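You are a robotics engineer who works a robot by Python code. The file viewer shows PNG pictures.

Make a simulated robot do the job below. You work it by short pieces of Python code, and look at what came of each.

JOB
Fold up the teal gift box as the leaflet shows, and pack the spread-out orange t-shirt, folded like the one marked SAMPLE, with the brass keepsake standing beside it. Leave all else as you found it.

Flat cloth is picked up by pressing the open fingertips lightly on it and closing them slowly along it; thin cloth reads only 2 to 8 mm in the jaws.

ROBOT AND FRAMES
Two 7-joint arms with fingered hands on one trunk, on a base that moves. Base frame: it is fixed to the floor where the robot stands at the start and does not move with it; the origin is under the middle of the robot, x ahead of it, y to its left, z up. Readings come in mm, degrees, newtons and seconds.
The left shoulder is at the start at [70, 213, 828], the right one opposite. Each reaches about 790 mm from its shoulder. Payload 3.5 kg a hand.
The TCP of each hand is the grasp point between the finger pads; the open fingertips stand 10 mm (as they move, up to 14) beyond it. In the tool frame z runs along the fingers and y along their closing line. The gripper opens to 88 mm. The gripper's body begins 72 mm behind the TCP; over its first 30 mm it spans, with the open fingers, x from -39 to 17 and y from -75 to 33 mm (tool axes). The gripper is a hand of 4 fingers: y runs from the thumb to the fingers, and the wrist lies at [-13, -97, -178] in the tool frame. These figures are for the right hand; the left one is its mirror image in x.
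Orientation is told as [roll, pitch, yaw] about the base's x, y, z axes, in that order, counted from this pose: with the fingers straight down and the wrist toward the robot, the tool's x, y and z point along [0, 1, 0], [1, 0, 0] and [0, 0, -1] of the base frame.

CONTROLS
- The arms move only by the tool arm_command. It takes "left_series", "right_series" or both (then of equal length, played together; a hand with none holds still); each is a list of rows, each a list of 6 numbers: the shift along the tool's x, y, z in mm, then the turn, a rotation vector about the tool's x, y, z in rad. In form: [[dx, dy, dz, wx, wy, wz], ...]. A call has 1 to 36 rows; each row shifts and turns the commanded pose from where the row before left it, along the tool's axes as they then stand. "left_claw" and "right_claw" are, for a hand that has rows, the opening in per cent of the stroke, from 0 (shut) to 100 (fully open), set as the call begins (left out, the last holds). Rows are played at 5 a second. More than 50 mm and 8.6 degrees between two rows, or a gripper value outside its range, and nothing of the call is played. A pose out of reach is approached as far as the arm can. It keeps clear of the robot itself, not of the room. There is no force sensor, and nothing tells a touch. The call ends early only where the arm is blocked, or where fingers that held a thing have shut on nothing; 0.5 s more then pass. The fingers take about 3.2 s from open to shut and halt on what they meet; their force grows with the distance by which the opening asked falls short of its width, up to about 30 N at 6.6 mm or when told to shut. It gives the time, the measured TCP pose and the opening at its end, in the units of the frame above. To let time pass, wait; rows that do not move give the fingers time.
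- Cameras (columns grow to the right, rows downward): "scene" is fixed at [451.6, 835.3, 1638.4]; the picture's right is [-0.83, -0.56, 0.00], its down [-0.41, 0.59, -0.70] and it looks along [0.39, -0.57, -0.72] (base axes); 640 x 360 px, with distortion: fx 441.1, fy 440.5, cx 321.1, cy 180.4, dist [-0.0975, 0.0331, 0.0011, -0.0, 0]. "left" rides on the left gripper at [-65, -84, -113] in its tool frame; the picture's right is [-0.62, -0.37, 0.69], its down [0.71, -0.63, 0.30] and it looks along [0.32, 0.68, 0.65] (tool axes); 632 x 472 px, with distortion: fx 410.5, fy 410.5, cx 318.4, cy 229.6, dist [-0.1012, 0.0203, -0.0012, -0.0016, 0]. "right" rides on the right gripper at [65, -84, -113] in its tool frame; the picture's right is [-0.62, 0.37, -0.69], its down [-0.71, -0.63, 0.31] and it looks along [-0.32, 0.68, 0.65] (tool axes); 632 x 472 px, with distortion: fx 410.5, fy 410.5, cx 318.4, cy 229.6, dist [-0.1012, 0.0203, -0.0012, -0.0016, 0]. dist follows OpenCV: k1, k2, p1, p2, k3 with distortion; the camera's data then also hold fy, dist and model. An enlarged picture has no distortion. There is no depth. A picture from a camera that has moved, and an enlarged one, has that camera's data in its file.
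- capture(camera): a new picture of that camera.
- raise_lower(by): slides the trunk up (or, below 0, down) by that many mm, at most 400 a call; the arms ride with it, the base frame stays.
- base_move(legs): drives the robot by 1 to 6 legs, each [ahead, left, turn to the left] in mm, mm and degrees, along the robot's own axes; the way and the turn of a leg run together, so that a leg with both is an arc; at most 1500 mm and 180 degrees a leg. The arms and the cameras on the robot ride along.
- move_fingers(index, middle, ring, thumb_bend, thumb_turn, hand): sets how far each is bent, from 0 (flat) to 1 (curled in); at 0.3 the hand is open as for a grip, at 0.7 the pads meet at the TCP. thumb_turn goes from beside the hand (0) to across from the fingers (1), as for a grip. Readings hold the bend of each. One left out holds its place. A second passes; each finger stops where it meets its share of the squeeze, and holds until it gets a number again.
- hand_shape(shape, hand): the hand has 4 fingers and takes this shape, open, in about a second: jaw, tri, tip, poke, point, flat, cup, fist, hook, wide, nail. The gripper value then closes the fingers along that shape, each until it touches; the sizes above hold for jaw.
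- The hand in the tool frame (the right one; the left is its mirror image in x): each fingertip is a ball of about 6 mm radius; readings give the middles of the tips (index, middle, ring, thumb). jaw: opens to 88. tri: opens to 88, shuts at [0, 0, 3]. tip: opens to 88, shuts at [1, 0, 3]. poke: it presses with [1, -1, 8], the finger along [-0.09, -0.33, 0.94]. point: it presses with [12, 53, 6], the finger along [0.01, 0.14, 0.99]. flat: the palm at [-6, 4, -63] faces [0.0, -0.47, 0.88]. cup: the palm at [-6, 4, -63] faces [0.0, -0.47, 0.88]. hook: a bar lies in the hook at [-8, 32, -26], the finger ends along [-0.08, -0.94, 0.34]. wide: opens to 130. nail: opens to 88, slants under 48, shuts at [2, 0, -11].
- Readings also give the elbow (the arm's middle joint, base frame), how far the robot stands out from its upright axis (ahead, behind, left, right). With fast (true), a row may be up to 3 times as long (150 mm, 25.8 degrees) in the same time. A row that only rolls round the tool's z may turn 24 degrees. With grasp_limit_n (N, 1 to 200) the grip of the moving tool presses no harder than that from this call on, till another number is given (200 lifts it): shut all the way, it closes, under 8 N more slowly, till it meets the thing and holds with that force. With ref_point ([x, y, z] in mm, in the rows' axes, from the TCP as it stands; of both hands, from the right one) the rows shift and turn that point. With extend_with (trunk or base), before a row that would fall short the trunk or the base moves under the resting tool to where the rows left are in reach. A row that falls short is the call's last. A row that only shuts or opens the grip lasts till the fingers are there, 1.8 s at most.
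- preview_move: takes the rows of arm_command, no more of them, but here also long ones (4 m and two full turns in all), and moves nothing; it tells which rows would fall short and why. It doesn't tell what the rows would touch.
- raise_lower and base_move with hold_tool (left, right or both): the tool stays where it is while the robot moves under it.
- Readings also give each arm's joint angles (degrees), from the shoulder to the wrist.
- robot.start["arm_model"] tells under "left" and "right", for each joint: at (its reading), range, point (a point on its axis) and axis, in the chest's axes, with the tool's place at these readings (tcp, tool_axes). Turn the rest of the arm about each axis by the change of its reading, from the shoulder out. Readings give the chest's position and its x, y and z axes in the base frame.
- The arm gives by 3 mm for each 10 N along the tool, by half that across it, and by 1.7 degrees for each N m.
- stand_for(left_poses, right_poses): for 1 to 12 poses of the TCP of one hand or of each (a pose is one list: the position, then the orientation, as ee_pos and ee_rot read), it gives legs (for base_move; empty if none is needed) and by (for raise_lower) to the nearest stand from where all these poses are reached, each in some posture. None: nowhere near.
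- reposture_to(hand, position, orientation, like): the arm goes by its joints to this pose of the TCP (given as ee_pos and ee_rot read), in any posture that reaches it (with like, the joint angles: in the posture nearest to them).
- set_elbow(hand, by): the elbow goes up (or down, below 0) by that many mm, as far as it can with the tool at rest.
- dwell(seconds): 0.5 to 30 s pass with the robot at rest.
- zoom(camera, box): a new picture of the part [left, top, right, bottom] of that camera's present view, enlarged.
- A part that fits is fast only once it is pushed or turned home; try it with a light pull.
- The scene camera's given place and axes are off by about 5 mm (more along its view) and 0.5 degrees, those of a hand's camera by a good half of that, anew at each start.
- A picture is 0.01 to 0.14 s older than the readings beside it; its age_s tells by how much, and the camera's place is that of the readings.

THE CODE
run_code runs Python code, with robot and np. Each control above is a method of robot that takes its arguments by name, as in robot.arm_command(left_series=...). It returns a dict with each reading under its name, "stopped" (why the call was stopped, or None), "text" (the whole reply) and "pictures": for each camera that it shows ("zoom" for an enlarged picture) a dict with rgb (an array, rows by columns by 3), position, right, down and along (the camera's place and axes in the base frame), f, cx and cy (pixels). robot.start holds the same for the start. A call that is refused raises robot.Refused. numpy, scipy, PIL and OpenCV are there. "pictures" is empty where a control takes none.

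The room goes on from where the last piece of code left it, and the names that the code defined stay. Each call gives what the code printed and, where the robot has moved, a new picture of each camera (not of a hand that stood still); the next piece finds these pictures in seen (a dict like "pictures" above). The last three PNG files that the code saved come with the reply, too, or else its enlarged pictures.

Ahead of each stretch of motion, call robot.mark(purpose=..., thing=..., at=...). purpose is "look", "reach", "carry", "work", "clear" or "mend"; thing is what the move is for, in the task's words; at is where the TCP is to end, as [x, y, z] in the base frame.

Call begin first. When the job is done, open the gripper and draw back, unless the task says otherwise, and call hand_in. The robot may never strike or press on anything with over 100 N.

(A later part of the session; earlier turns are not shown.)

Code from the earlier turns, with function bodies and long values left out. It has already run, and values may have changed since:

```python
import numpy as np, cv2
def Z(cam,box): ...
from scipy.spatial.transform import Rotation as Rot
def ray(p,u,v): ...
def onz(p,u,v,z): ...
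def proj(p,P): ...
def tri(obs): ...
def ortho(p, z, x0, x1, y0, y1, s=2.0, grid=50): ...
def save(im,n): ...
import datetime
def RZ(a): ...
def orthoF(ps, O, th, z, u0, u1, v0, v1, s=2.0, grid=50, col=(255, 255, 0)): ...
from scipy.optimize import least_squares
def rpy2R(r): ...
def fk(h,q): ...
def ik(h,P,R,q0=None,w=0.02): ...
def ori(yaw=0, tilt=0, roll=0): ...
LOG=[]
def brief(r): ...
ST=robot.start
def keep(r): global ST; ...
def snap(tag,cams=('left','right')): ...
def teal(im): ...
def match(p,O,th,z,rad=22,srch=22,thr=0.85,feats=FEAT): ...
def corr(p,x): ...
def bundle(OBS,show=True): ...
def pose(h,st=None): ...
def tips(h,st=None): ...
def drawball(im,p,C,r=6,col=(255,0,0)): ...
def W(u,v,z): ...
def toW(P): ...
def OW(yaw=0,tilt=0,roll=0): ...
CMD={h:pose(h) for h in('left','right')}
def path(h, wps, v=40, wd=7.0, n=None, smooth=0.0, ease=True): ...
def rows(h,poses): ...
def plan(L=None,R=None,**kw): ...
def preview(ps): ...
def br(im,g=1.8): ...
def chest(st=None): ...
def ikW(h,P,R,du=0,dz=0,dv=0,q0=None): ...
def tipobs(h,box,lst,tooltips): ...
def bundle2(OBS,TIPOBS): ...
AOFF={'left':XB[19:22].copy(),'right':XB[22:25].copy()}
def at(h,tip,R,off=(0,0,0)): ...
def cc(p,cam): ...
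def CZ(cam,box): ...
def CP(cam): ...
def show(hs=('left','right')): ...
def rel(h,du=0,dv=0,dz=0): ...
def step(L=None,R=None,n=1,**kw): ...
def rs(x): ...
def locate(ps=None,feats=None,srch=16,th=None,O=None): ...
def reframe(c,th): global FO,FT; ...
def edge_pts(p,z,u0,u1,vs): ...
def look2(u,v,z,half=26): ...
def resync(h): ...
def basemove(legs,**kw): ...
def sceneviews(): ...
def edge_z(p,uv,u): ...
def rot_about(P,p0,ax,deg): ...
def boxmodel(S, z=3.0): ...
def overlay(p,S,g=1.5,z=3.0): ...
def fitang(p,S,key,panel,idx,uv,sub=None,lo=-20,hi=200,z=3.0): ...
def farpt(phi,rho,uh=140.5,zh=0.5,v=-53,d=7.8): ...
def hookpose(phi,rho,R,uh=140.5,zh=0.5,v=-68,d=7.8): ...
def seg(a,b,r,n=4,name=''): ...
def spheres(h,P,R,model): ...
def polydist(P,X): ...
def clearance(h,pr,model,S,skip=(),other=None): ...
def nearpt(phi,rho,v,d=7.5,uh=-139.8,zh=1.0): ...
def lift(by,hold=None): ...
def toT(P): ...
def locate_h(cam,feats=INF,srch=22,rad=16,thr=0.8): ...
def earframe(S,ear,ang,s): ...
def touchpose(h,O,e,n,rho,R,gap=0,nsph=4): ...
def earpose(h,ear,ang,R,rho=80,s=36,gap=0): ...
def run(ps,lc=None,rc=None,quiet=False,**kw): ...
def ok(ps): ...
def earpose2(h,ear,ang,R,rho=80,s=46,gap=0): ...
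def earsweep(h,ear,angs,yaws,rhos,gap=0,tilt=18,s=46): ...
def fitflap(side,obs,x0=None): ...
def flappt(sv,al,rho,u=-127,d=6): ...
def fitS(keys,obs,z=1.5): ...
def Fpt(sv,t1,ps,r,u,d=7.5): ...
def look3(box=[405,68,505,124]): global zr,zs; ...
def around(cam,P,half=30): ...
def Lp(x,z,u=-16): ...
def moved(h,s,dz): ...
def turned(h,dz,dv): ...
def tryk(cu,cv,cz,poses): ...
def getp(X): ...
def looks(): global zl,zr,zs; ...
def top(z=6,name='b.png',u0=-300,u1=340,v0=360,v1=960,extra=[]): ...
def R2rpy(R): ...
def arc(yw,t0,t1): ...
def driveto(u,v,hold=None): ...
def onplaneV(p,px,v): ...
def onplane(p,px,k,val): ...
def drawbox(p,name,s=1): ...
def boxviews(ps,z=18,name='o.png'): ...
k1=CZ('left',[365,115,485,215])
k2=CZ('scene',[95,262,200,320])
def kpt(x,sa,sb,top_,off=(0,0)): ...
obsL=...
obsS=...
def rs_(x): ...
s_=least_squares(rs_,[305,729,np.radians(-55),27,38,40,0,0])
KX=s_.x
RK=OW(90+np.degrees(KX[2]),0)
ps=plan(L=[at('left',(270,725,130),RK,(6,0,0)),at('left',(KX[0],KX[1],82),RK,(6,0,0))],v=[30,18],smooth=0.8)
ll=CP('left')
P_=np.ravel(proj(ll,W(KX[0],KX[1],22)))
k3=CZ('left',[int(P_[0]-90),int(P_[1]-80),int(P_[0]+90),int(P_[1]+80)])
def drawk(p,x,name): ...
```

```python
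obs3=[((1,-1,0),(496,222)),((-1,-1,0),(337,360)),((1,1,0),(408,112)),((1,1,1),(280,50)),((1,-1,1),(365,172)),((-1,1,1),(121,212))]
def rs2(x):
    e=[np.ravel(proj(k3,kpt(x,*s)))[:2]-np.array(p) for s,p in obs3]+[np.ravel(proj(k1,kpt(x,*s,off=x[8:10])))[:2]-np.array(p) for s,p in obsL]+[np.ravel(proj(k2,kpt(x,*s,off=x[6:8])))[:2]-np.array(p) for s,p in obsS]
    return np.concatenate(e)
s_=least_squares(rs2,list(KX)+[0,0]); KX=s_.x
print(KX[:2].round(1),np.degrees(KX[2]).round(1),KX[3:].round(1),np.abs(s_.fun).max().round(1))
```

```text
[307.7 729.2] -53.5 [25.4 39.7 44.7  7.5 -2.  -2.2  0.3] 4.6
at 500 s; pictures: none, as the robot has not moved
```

```python
RK=OW(90+np.degrees(KX[2]),0)
ps=plan(L=[at('left',(KX[0]-0.3,KX[1]-1.2,29.5),RK,(6,0,0))],v=12)
if ok(ps): r=run(ps)
ll=CP('left'); P_=np.ravel(proj(ll,W(KX[0],KX[1],25)))
k4=CZ('left',[int(P_[0]-120),int(P_[1]-100),int(P_[0]+120),int(P_[1]+100)]); drawk(k4,KX,'z.png')
```

```text
t 502.0 chest z 1213.7 out [740.0, 260.0, 380.0, 460.0]
left tcp [311.6 725.4  29.3] err [ 0.6  2.2 -0.2] rot err [-0.1 -0.1 -0.2] gap 52.5 q [ 87.   5.   4.  36.  22. -16.  18.]
   tips [[341.3, 740.8, 25.8], [332.3, 752.1, 26.5], [325.4, 764.3, 29.4], [284.6, 705.3, 27.9]] tool [[-5.2, 33.1, 3.5], [9.2, 32.5, 2.8], [23.1, 34.2, -0.1], [-0.2, -33.6, 1.4]]
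at 502 s; pictures: scene, left, z.png
```

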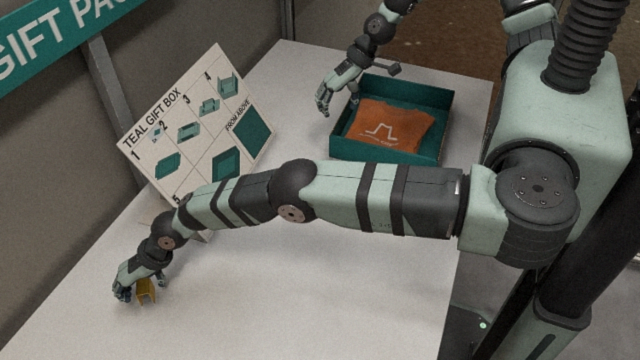

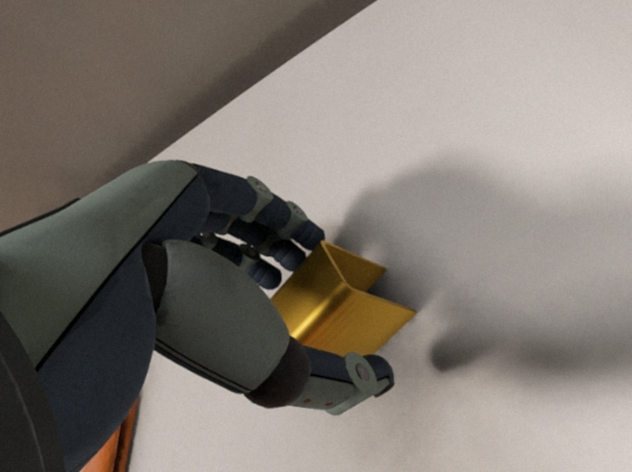

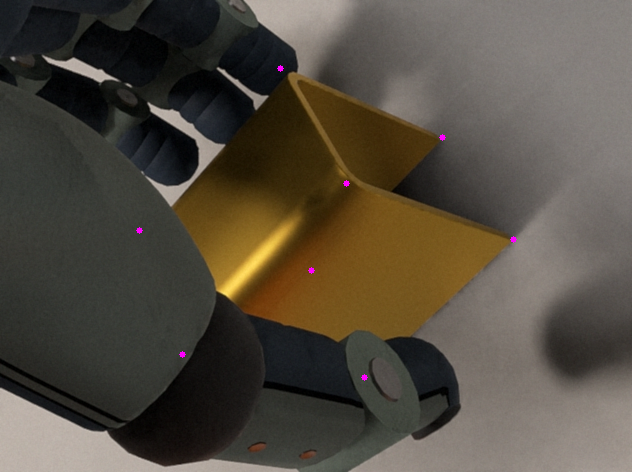

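```python
r=run({'left':[CMD['left']]*3},lc=0,grasp_limit_n=12)
if ST['left_finger_gap']>30: r=run({'left':[CMD['left']]*4})
k5=CZ('left',[200,180,440,400]); save(k5['rgb'],'z.png')
```

```text
t 504.1 chest z 1213.6 out [730.0, 260.0, 380.0, 460.0]
left tcp [311.6 725.5  29.1] err [ 0.6  2.3 -0.4] rot err [-0.1 -0.1 -0.2] gap 23.7 q [ 87.   5.   4.  36.  22. -16.  18.]
   tips [[328.3, 731.2, 26.0], [319.5, 742.0, 26.9], [309.6, 754.1, 28.2], [296.5, 713.5, 27.2]] tool [[-5.3, 16.8, 3.1], [8.6, 16.1, 2.2], [24.2, 15.4, 0.9], [-0.7, -19.2, 1.9]]
at 504 s; pictures: scene, left, z.png
```

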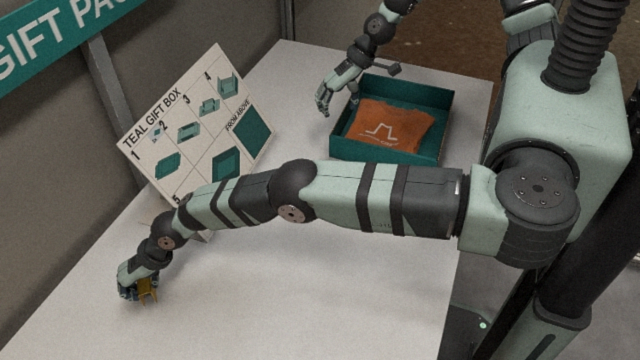

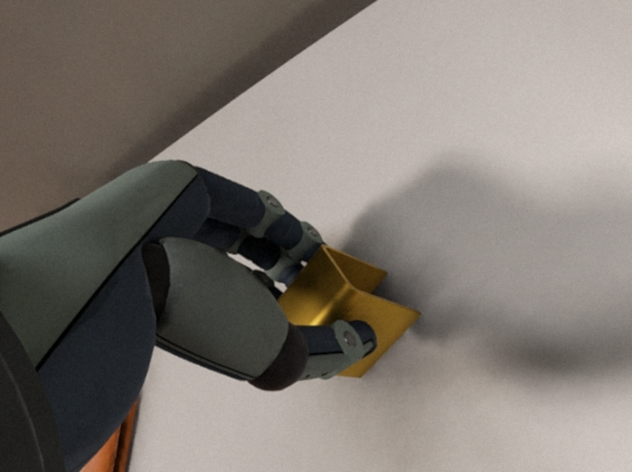

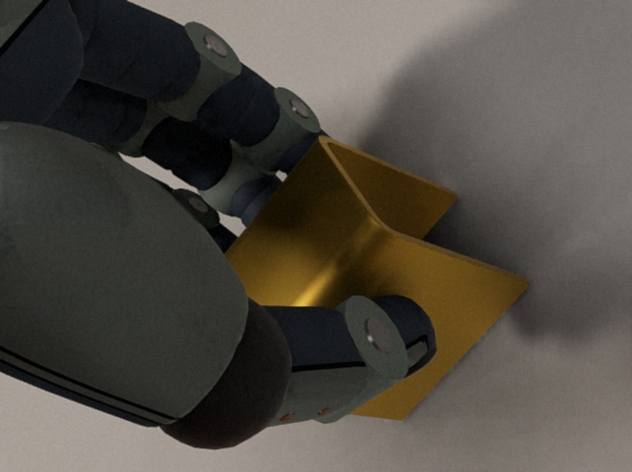

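```python
robot.mark(purpose='carry',thing='brass keepsake',at=[float(x) for x in W(-144,80,32)])
ps=plan(L=[rel('left',dz=12),rel('left',du=-5,dz=60),at('left',(190,690,150),OW(0,0)),at('left',(40,412,150),OW(-90,0))],v=[7,18,30,32],wd=7,smooth=0.9)
print(len(ps['left']))
c,A=chest(); cT=toW(c)
tryk(cT[0],cT[1],c[2],[('left',(190,690,150),OW(0,0)),('left',(115,550,150),OW(-45,0)),('left',(40,412,150),OW(-90,0))])
if ok(ps): r=run(ps)
```

```text
24
   left (190, 690, 150) [130.  18.  -1. 101.  -0.   9. -18.] 0.0 elbow [-71. 708. 568.]
   left (115, 550, 150) [132.  16.   5. 113. -16.   4. -55.] 0.0 elbow [-73. 695. 578.]
   left (40, 412, 150) [128.   3.  17. 110. -22. -13. -76.] 0.0 elbow [-55. 623. 569.]
t 509.5 chest z 1213.4 out [510.0, 260.0, 270.0, 460.0]
left tcp [ 40.  414.5 150.4] err [-0.   2.5  0.4] rot err [0.1 0.1 0. ] gap 23.4 q [130.  -3.  10. 110. -32. -12. -72.]
   tips [[34.7, 397.7, 147.3], [49.7, 398.9, 147.9], [64.2, 399.2, 149.5], [40.4, 435.1, 149.3]] tool [[-5.3, 16.8, 3.1], [9.7, 15.6, 2.5], [24.2, 15.4, 0.9], [0.4, -20.6, 1.2]]
at 509 s; pictures: scene, left
```

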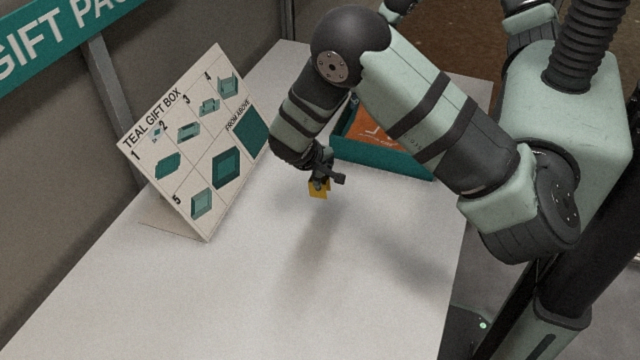

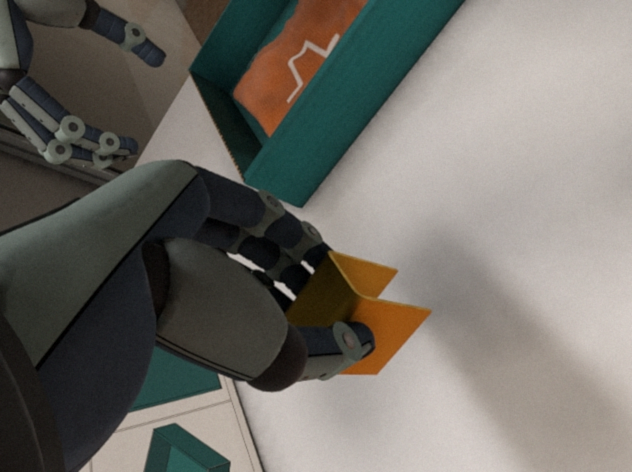

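```python
k6=CZ('left',[280,230,450,390]); save(k6['rgb'],'z.png')
k7=CZ('scene',[275,160,380,218]); save(k7['rgb'],'s.png')
```

```text
at 509 s; pictures: z.png, s.png
```

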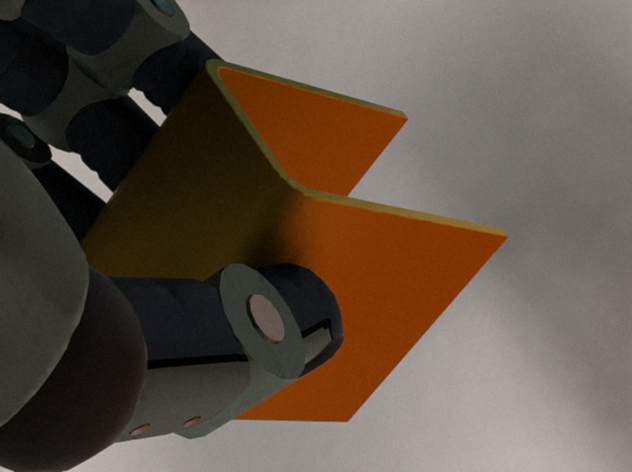

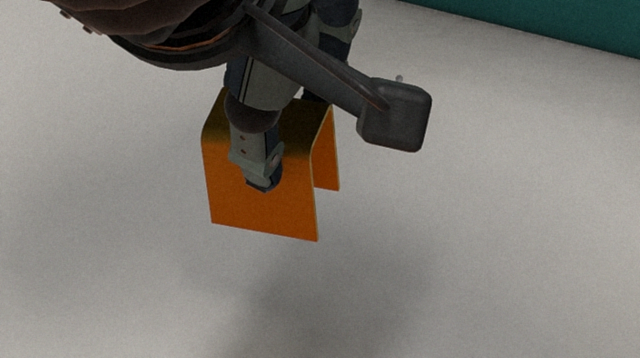

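```python
def kfit(obs,Pt,Rt,x0=None,extra=None):
    w,l,h=KX[3:6]
    def pt(x,s):
        # tool frame: x along length (index side = -x), y thumb->fingers, z down
        loc=np.array([-s[0]*l/2,s[1]*w/2,-h*s[2]+h/2])
        return Pt+Rt@(x[:3]+Rot.from_rotvec(x[3:6]).apply(loc))
    def rs(x):
        e=[np.ravel(proj(p,pt(x,s)))[:2]-np.array(px) for p,s,px in obs]
        if extra:
            d=[np.ravel(proj(p,pt(x,s)))[:2]-np.array(px) for p,s,px in extra]; m=np.mean(d,axis=0); e+=[q-m for q in d]
        return np.concatenate(e)
    s=least_squares(rs,[6,0,7,0,0,0]); x=s.x
    print('centre',x[:3].round(1),'rot deg',np.degrees(x[3:]).round(1),'res',np.abs(s.fun).max().round(1))
    return x,pt
Pn,Rn=pose('left'); Pn=Pn+AOFF['left']
st5=[L_ for L_ in LOG if abs(L_['t']-504.1)<0.2][-1]; P5,R5=pose('left',st5); P5=P5+AOFF['left']
x5,_=kfit([(k5,(1,-1,0),(530,284)),(k5,(-1,-1,0),(403,420)),(k5,(1,1,0),(455,191)),(k5,(1,1,1),(319,132)),(k5,(1,-1,1),(382,234))],P5,R5)
x6,ptk=kfit([(k6,(1,-1,0),(508,237)),(k6,(-1,-1,0),(347,421)),(k6,(1,1,0),(404,110)),(k6,(1,1,1),(206,55)),(k6,(1,-1,1),(293,195))],Pn,Rn)
x7,ptk=kfit([(k6,(1,-1,0),(508,237)),(k6,(-1,-1,0),(347,421)),(k6,(1,1,0),(404,110)),(k6,(1,1,1),(206,55)),(k6,(1,-1,1),(293,195))],Pn,Rn,extra=[(k7,(1,-1,0),(318,241)),(k7,(-1,-1,0),(211,222)),(k7,(1,1,0),(340,190))])
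```

```text
centre [ 5.4 -3.1  8.3] rot deg [-1.1  0.5 -4. ] res 4.1
centre [ 4.  -1.8 14.6] rot deg [-1.3 -5.  -3.4] res 5.1
centre [ 3.9 -1.8 14.5] rot deg [-1.3 -5.  -3.3] res 5.1
at 509 s; pictures: none, as the robot has not moved
```

```python
r=keep(robot.dwell(seconds=1.5)); show(['left'])
k8=CZ('left',[280,230,450,390]); save(np.hstack([k6['rgb'],k8['rgb']]),'z.png')
```

```text
left tcp [ 39.8 414.3 150.6] err [-0.2  2.3  0.6] rot err [0.1 0.1 0.1] gap 23.4 q [130.  -3.  10. 110. -32. -12. -72.]
   tips [[34.5, 397.5, 147.5], [49.5, 398.7, 148.1], [64.0, 398.9, 149.7], [40.2, 434.9, 149.5]] tool [[-5.3, 16.8, 3.1], [9.7, 15.6, 2.5], [24.2, 15.4, 0.9], [0.4, -20.6, 1.2]]
at 511 s; pictures: scene, z.png
```

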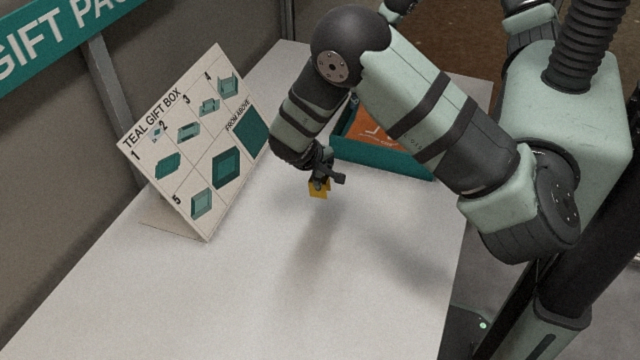

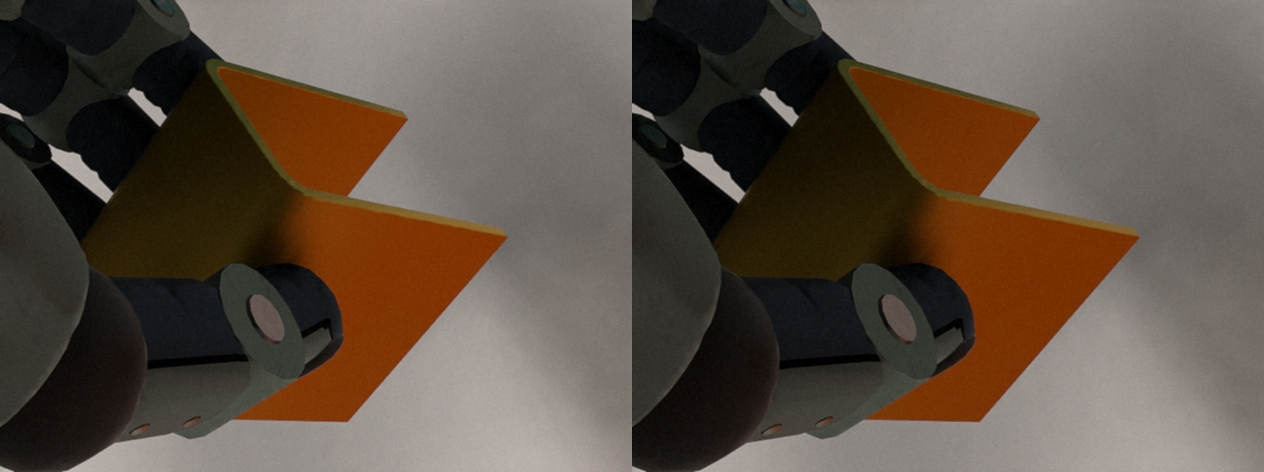

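```python
robot.mark(purpose='carry',thing='brass keepsake',at=[float(x) for x in W(-144,82,150)])
r=driveto(-560,70); print(r['stands out']); show(); print(toW(np.array(ST['right_elbow'],float)))
rr=CP('right'); ll=CP('left'); zz=CZ('scene',[330,70,470,170]); boxviews((ll,rr,zz),z=5)
k8=CZ('left',[280,230,450,390]); save(np.hstack([k6['rgb'],k8['rgb']]),'z.png')
```

```text
stopped None chest in table frame [-559.4   75.2  411.6] -0.15
[510.0, 260.0, 270.0, 460.0]
left tcp [-144.1   87.4  150.8] err [0.3 2.2 0.8] rot err [0.1 0.2 0.1] gap 23.4 q [130.  -3.  10. 110. -32. -12. -72.]
   tips [[-149.3, 70.6, 147.7], [-134.3, 71.8, 148.3], [-119.8, 72.1, 149.8], [-143.7, 108.0, 149.7]] tool [[-5.3, 16.8, 3.1], [9.7, 15.6, 2.5], [24.2, 15.4, 0.9], [0.4, -20.6, 1.2]]
right tcp [-111.  -94.  199.] err [1.6 0.8 0.1] rot err [0.1 0.1 0. ] gap 54.7 q [144.  37.  16. 125.   8.   0. -61.]
   tips [[-90.1, -67.6, 196.0], [-80.0, -78.5, 196.0], [-71.2, -87.7, 197.8], [-135.6, -117.5, 196.7]] tool [[4.8, 33.4, 2.8], [-10.1, 33.2, 2.7], [-22.8, 33.3, 0.9], [-0.2, -34.0, 2.5]]
[-331.65714776 -307.47159627  591.9       ]
at 514 s; pictures: scene, right, left, o.png, z.png
```

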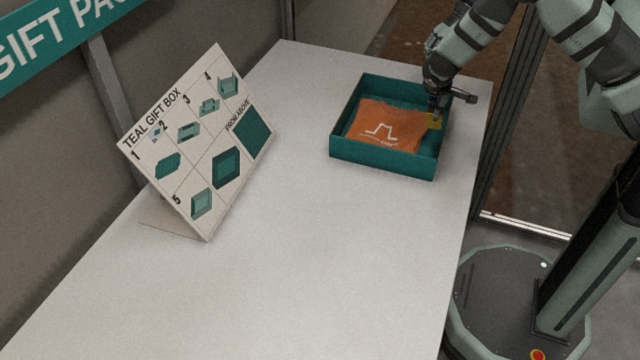

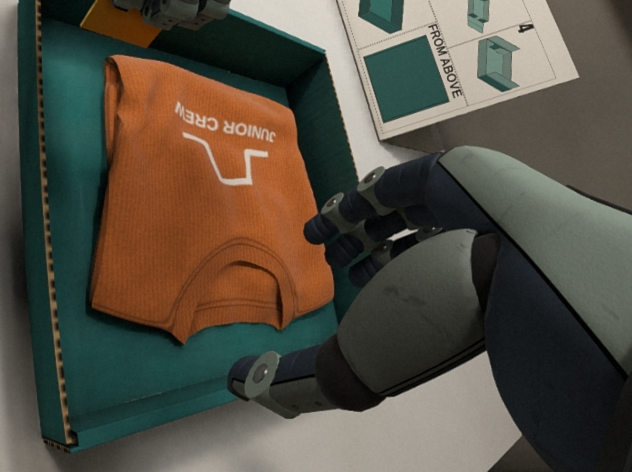

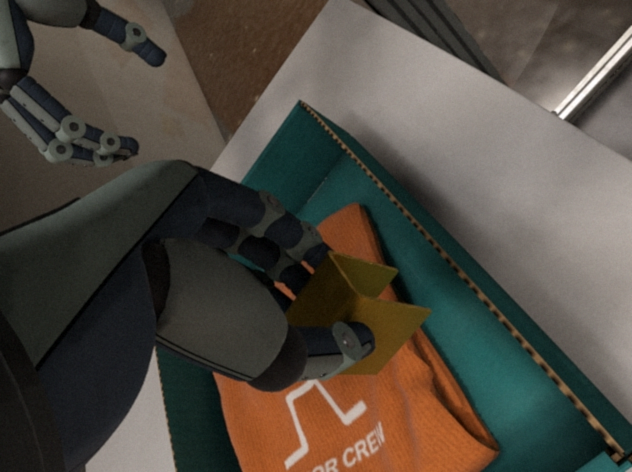

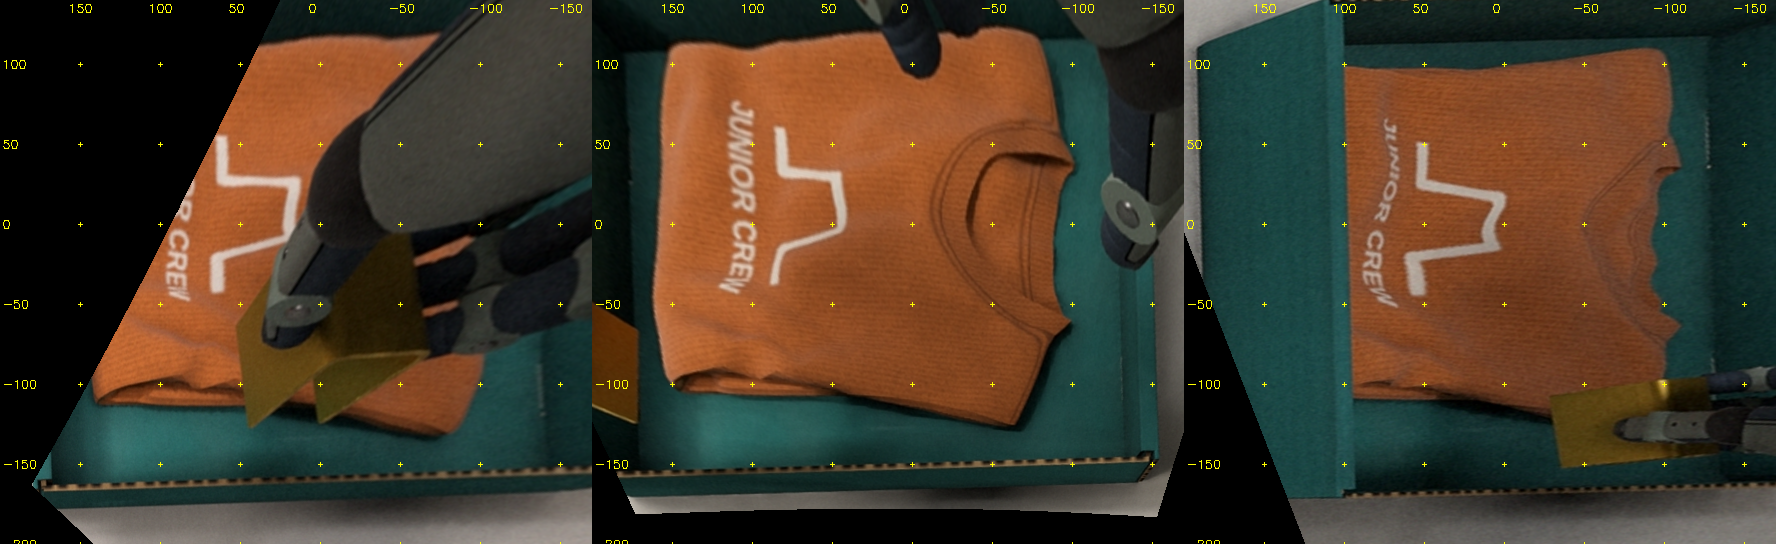

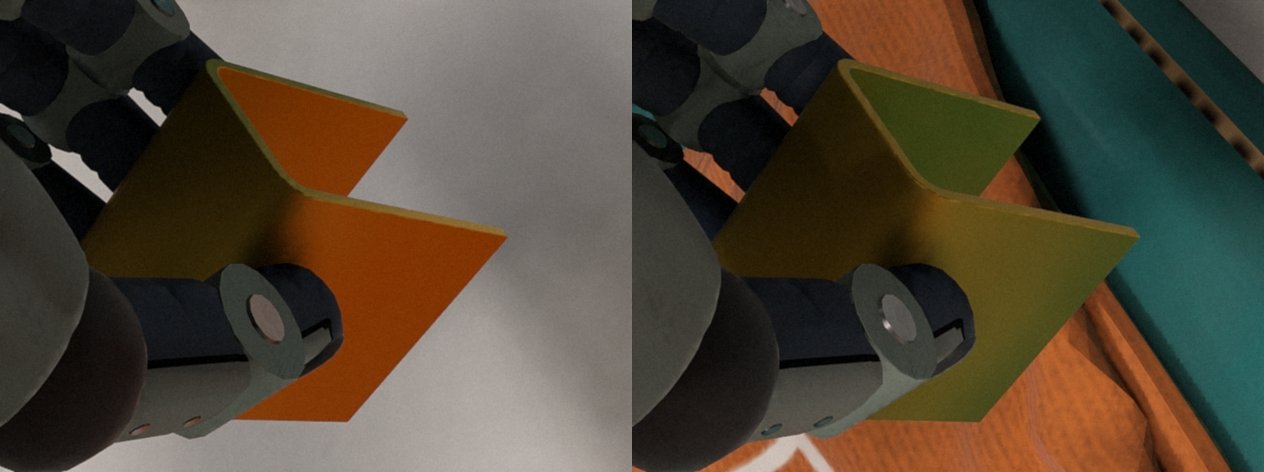

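```python
g1=CZ('left',[400,240,632,472]); save(g1['rgb'],'z.png')
for px in [(302,102),(365,170),(460,275),(550,378),(615,455)]:
    print(px,[onplane(ll,px,2,z).round(1) for z in (72,76)])
for px in [(500,455),(470,405),(440,360),(415,315)]:
    print('shirt',px,[onplane(ll,px,2,z).round(1) for z in (4,10)])
for px in [(38,20),(44,200),(58,360),(68,440)]:
    print('R',px,[onplane(rr,px,2,z).round(1) for z in (72,76)])
# where the keepsake is now
Pn,Rn=pose('left'); Pn=Pn+AOFF['left']
w,l,h=KX[3:6]
def kcorners(Pt,Rt,x=x7):
    return np.array([toW(Pt+Rt@(x[:3]+Rot.from_rotvec(x[3:6]).apply([sa*l/2,sb*w/2,h/2]))) for sa in(-1,1) for sb in(-1,1)])
print(kcorners(Pn,Rn).round(1))
```

```text
(302, 102) [array([-165.4, -151.5,   72. ]), array([-166.3, -144.8,   76. ])]
(365, 170) [array([-169. ,  -30.9,   72. ]), array([-169.9,  -26.7,   76. ])]
(460, 275) [array([-172.1,   74.5,   72. ]), array([-172.9,   76.6,   76. ])]
(550, 378) [array([-173.7,  138.1,   72. ]), array([-174.5,  138.8,   76. ])]
(615, 455) [array([-174.3,  173. ,   72. ]), array([-175.,  173.,   76.])]
shirt (500, 455) [array([-110.1,  142. ,    4. ]), array([-112.4,  142.8,   10. ])]
shirt (470, 405) [array([-111.7,  109.7,    4. ]), array([-114. ,  111.2,   10. ])]
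shirt (440, 360) [array([-111.6,   75.3,    4. ]), array([-113.9,   77.6,   10. ])]
shirt (415, 315) [array([-114.8,   38. ,    4. ]), array([-117. ,   41.1,   10. ])]
R (38, 20) [array([-168.2,  106.1,   72. ]), array([-168.9,  102.5,   76. ])]
R (44, 200) [array([-165.2,  -13.2,   72. ]), array([-166. ,  -14.8,   76. ])]
R (58, 360) [array([-162.6,  -98.3,   72. ]), array([-163.4,  -98.4,   76. ])]
R (68, 440) [array([-161.3, -137.2,   72. ]), array([-162.1, -136.6,   76. ])]
[[-162.7  100.2  115.6]
 [-161.1   74.9  116.1]
 [-123.2  102.6  112. ]
 [-121.7   77.3  112.5]]
at 514 s; pictures: z.png
```

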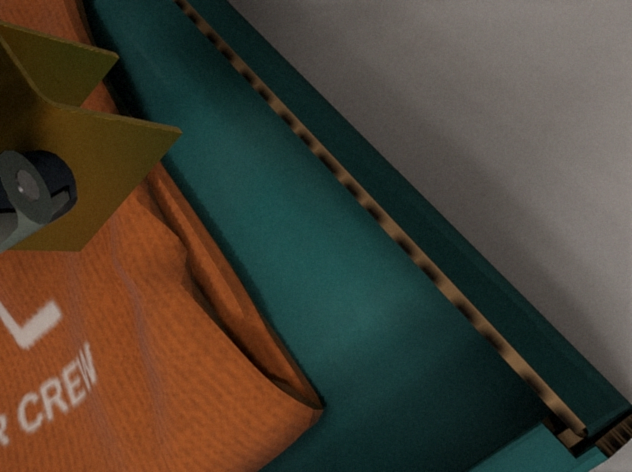

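```python
xk=x7.copy(); xk[3:6]=np.radians([-0.2,-5.5,-3.3])
RP=OW(-88.5,0)@Rot.from_rotvec(xk[3:6]).as_matrix().T
offb=xk[:3]+Rot.from_rotvec(xk[3:6]).apply([0,0,h/2-1.5])   # bottom centre in the tool frame
print(offb.round(1), np.round(R2rpy(RP),1))
tgt=lambda z: at('left',(-141,86,z),RP,offb)
print(toW(tgt(3)[0]+AOFF['left']).round(1))
robot.mark(purpose='carry',thing='brass keepsake',at=[float(x) for x in tgt(3)[0]])
ps=plan(L=[tgt(88),tgt(22),tgt(8)],v=[14,14,6],wd=3,smooth=0.4)
print(len(ps['left']))
if ok(ps): r=run(ps)
g2=CZ('right',[20,0,260,180]); save(g2['rgb'],'z.png')
```

```text
[ 1.9 -1.7 35.3] [  5.5   0.4 -79.1]
[-146.4   84.2   37.9]
11
t 517.3 chest z 1213.8 out [510.0, 260.0, 270.0, 460.0]
left tcp [-146.2   86.1   43.2] err [0.2 1.9 0.3] rot err [0.1 0.2 0.1] gap 21.4 q [111.  -6.   7. 103. -32.   2. -83.]
   tips [[-150.6, 70.2, 39.8], [-137.8, 71.5, 41.4], [-123.6, 70.7, 44.1], [-143.7, 106.1, 40.5]] tool [[-4.2, 16.1, 2.9], [8.6, 14.4, 2.5], [23.0, 14.8, 1.1], [1.6, -20.0, 3.1]]
at 517 s; pictures: scene, left, z.png
```

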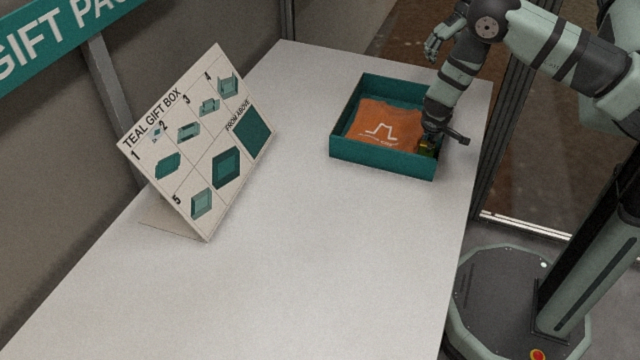

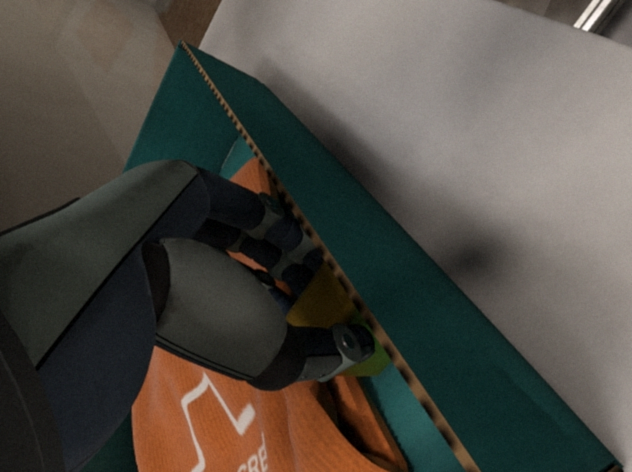

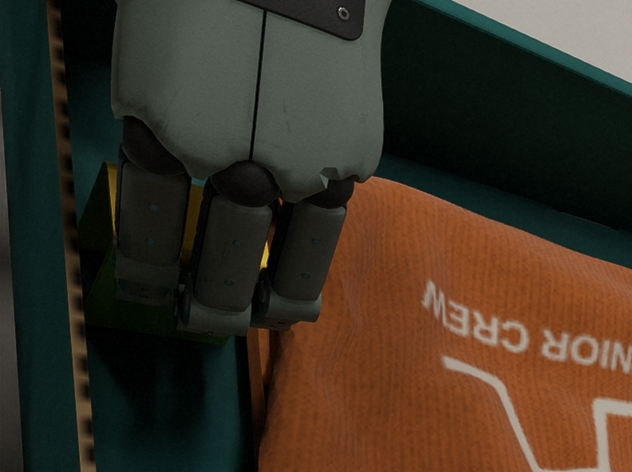

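```python
ga=CZ('left',[280,230,450,400])
ps=plan(L=[rel('left',dz=-6.5)],n=3,ease=False); r=run(ps)
g2=CZ('right',[30,40,170,160]); gb=CZ('left',[280,230,450,400])
B=lambda im,k=1.8: np.clip(255*(im/255.)**(1/k),0,255).astype(np.uint8)
save(np.hstack([B(ga['rgb']),B(gb['rgb']),B(g2['rgb'])]),'z.png')
```

```text
t 518.1 chest z 1213.8 out [510.0, 260.0, 270.0, 460.0]
left tcp [-145.9   86.3   41.1] err [0.5 2.  4.7] rot err [-0.1 -0.   0.1] gap 22.4 q [111.  -6.   7. 103. -32.   2. -84.]
   tips [[-150.2, 71.8, 37.7], [-137.3, 71.6, 39.3], [-122.9, 72.0, 43.8], [-143.4, 106.2, 38.3]] tool [[-4.2, 14.6, 3.0], [8.8, 14.4, 2.6], [23.5, 13.6, -0.5], [1.6, -20.0, 3.1]]
at 518 s; pictures: scene, z.png
```

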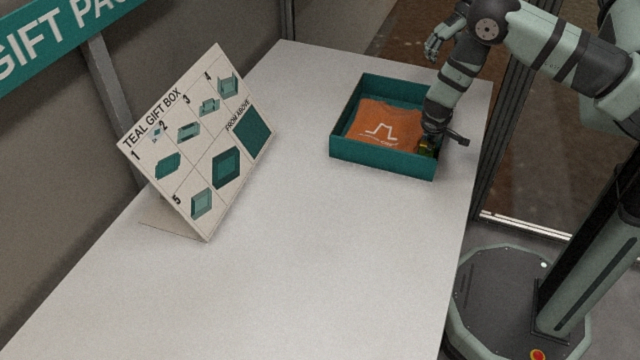

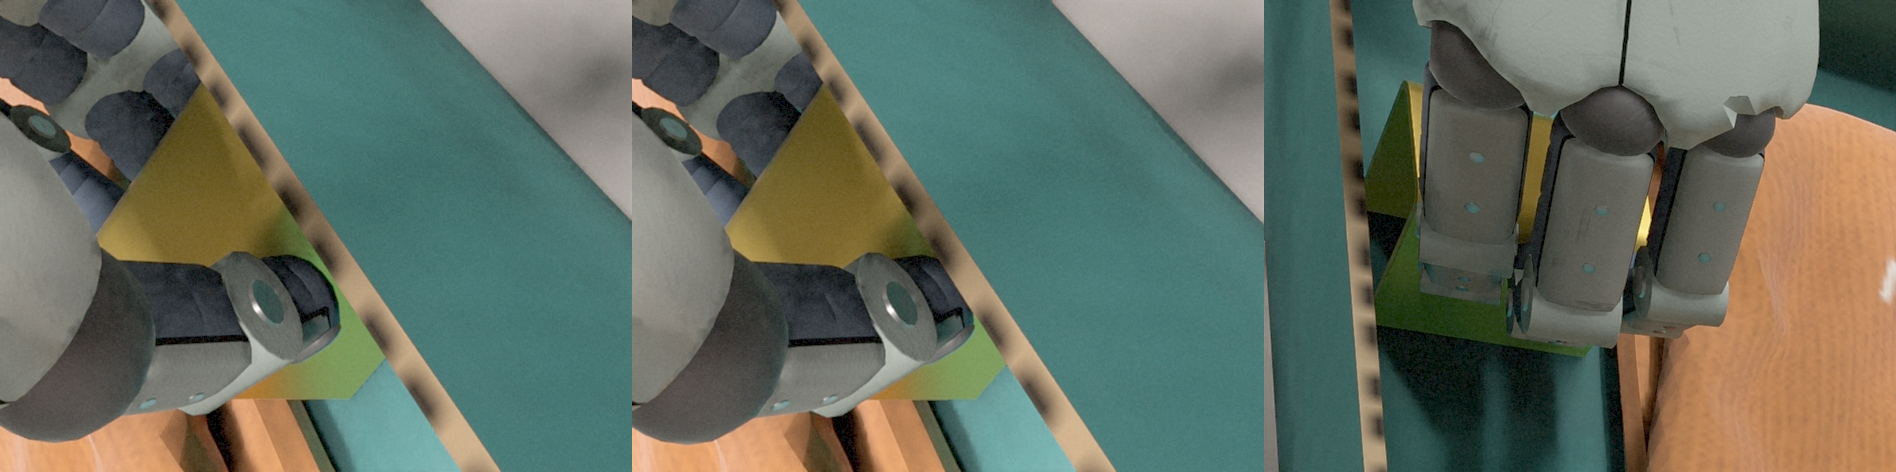

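```python
robot.mark(purpose='clear',thing='brass keepsake',at=[float(x) for x in W(-146,86,150)])
p1=rel('left',dz=4.0)
r=run({'left':[rel('left',dz=2.5),p1,p1,p1,p1,p1]},lc=58)
g2=CZ('right',[30,40,170,160]); gb=CZ('left',[280,230,450,400])
save(np.hstack([B(gb['rgb']),B(g2['rgb'])]),'z.png')
```

```text
t 519.7 chest z 1213.5 out [510.0, 260.0, 270.0, 460.0]
left tcp [-146.2   86.5   40.6] err [0.1 2.2 0.2] rot err [0.1 0.2 0.1] gap 50.2 q [111.  -6.   7. 103. -32.   2. -83.]
   tips [[-152.2, 55.5, 37.1], [-137.4, 54.8, 37.1], [-124.1, 54.0, 42.7], [-144.0, 119.9, 37.8]] tool [[-5.4, 31.1, 2.8], [9.4, 31.4, 4.1], [23.2, 31.8, -0.2], [1.0, -33.5, 3.2]]
at 520 s; pictures: scene, left, z.png
```

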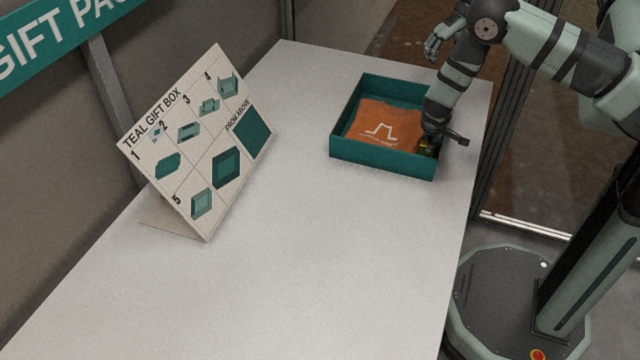

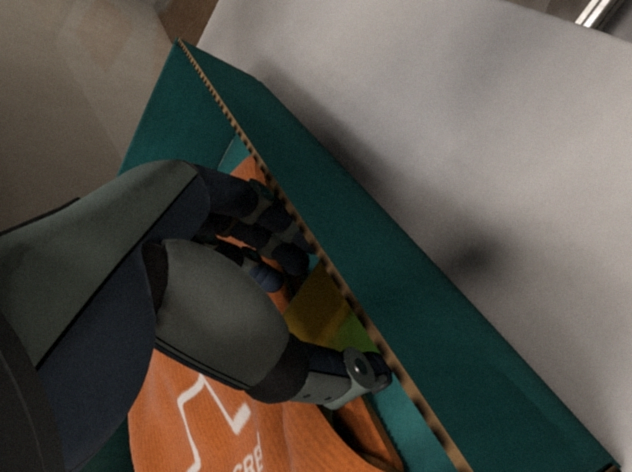

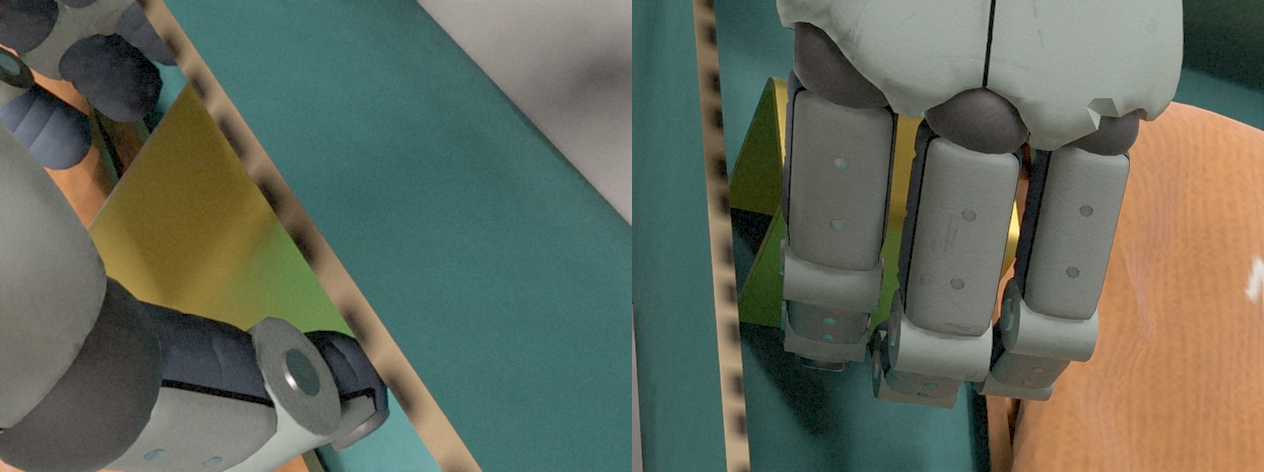

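```python
robot.mark(purpose='clear',thing='brass keepsake',at=[float(x) for x in W(-90,200,210)])
ps=plan(L=[rel('left',dz=30),rel('left',du=1,dz=85),at('left',(-90,200,210),OW(-90,0))],v=[12,22,32],smooth=0.5)
if ok(ps): r=run(ps)
rr=CP('right'); ll=CP('left'); zz=CZ('scene',[330,70,470,170]); boxviews((ll,rr,zz),z=15)
z2=CZ('scene',[320,65,480,190]); save(z2['rgb'],'s.png')
z3=CZ('right',[20,0,380,300]); save(z3['rgb'],'z.png')
```

```text
t 523.3 chest z 1213.6 out [530.0, 260.0, 320.0, 460.0]
left tcp [-90.1 202.  210.1] err [-0.1  2.   0.1] rot err [0.2 0.  0.3] gap 51.2 q [135.  10.  -2. 101. -38. -32. -77.]
   tips [[-95.3, 170.8, 207.2], [-80.5, 170.6, 205.9], [-66.7, 170.3, 210.2], [-89.3, 235.5, 207.0]] tool [[-5.4, 31.1, 2.8], [9.4, 31.4, 4.1], [23.2, 31.8, -0.2], [1.0, -33.5, 3.2]]
at 523 s; pictures: scene, left, o.png, s.png, z.png
```

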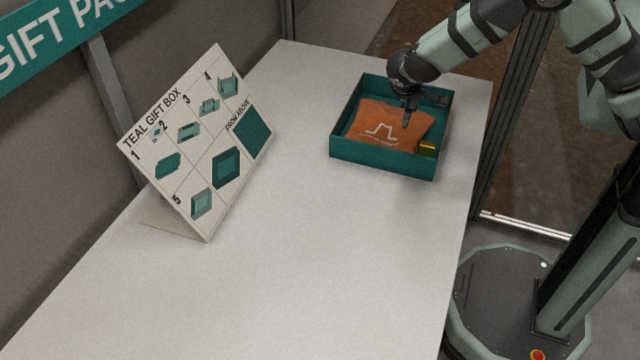

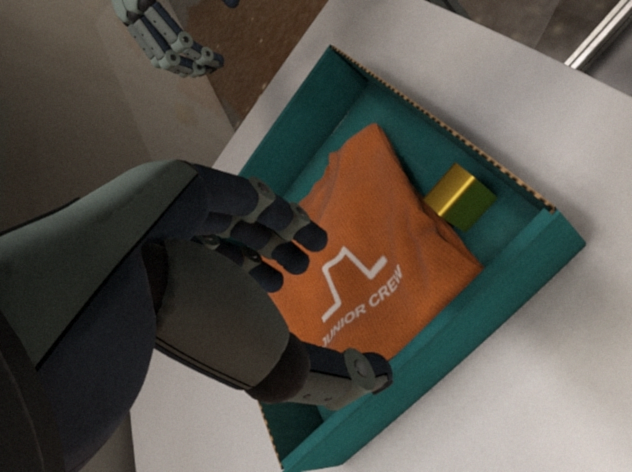

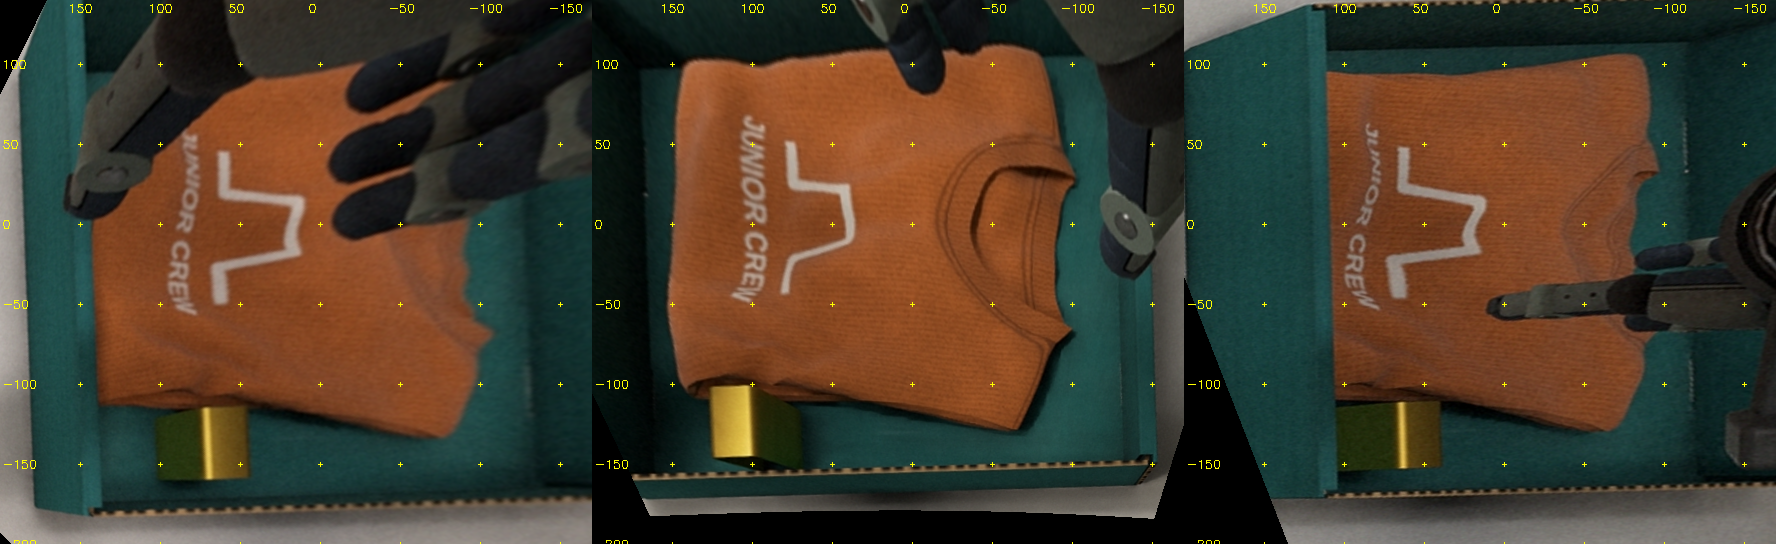

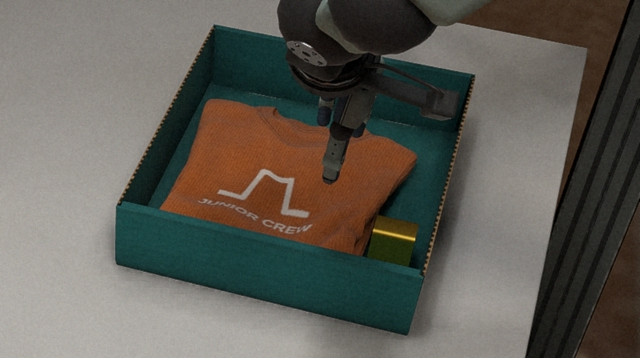

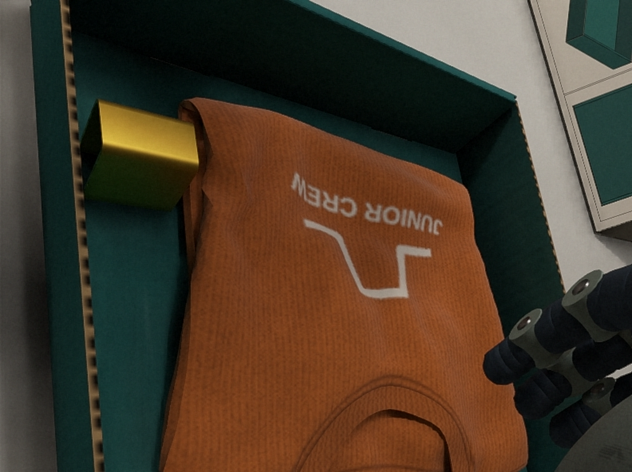

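```python
a1=CZ('right',[40,0,360,160]); a2=CZ('left',[220,40,420,230]); a3=CZ('scene',[355,70,460,128]); a4=CZ('left',[400,130,560,290])
save(np.hstack([B(a1['rgb']),B(a2['rgb']),B(a4['rgb'])]),'z.png'); save(B(a3['rgb']),'s.png')
for nm_,pl_,pr_ in [('M top far',(326,266),(249,183)),('M top near',(345,249),(223,182)),('M foot near',(384,260),(184,135)),('M foot far',(325,318),(267,152))]:
    X,e=tri([(ll,*pl_),(rr,*pr_)]); print(nm_,toW(X).round(),e)
print(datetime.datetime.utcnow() if hasattr(datetime,'datetime') else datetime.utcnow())
```

```text
M top far [ 3. 30. 35.] [2.3, 2.3]
M top near [-23.  30.  32.] [2.9, 2.9]
M foot near [-51.  72.  27.] [1.2, 1.2]
M foot far [36. 70. 28.] [2.7, 2.7]
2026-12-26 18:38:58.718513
at 523 s; pictures: z.png, s.png
```

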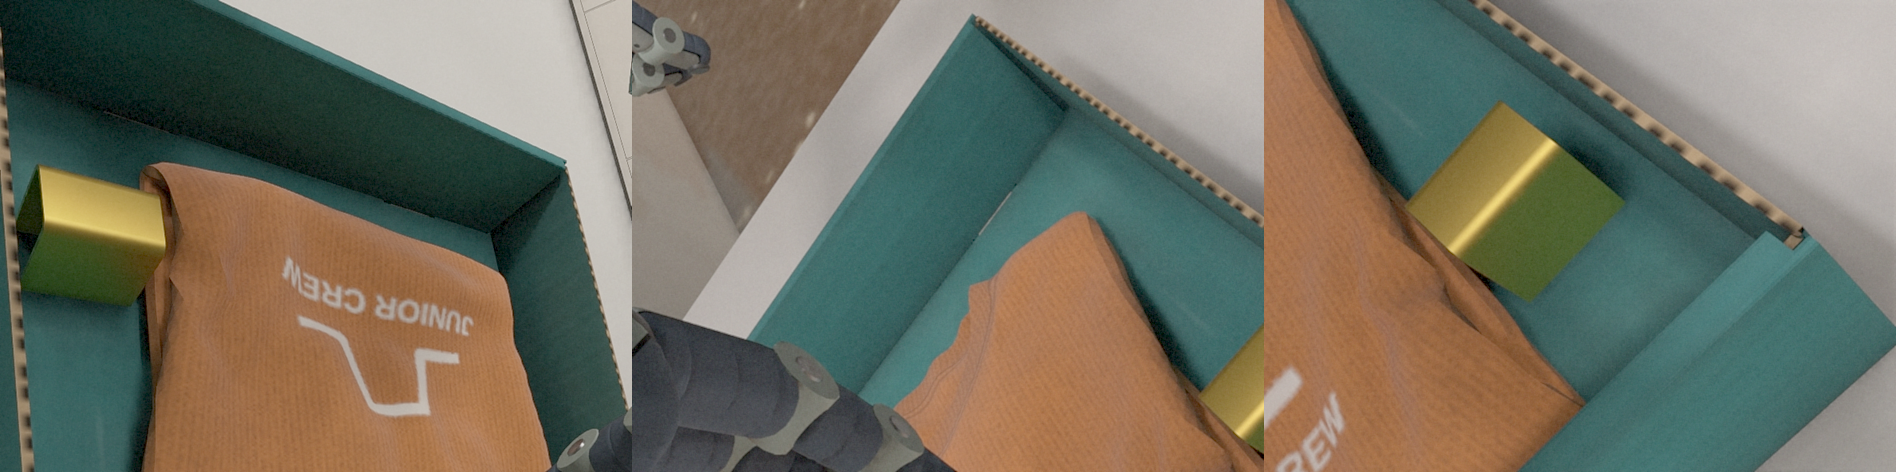

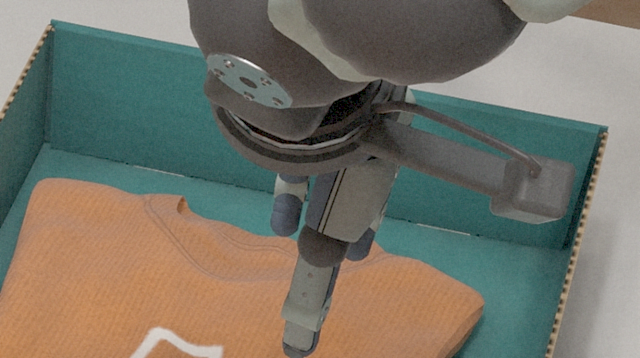

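```python
robot.mark(purpose='clear',thing='teal gift box',at=[float(x) for x in W(-290,225,210)])
r=driveto(-760,100); print(r['stands out']); show()
z2=CZ('scene',[320,65,480,190]); save(z2['rgb'],'z.png')
```

```text
stopped None chest in table frame [-759.9  100.5  411.3] -0.14
[530.0, 260.0, 320.0, 460.0]
left tcp [-290.2  226.8  209.8] err [ 0.5  2.  -0.2] rot err [0.2 0.  0.2] gap 51.2 q [135.  10.  -2. 101. -38. -32. -76.]
   tips [[-295.4, 195.7, 206.9], [-280.6, 195.5, 205.6], [-266.8, 195.1, 209.9], [-289.3, 260.3, 206.7]] tool [[-5.4, 31.1, 2.8], [9.4, 31.4, 4.1], [23.2, 31.8, -0.2], [1.0, -33.5, 3.2]]
right tcp [-311.5  -69.1  199.1] err [1.7 1.  0.2] rot err [0.1 0.1 0. ] gap 54.7 q [144.  37.  16. 125.   8.   0. -61.]
   tips [[-290.6, -42.6, 196.1], [-280.5, -53.6, 196.1], [-271.7, -62.7, 197.9], [-336.1, -92.6, 196.8]] tool [[4.8, 33.4, 2.8], [-10.1, 33.2, 2.7], [-22.8, 33.3, 0.9], [-0.2, -34.0, 2.5]]
at 526 s; pictures: scene, right, left, z.png
```

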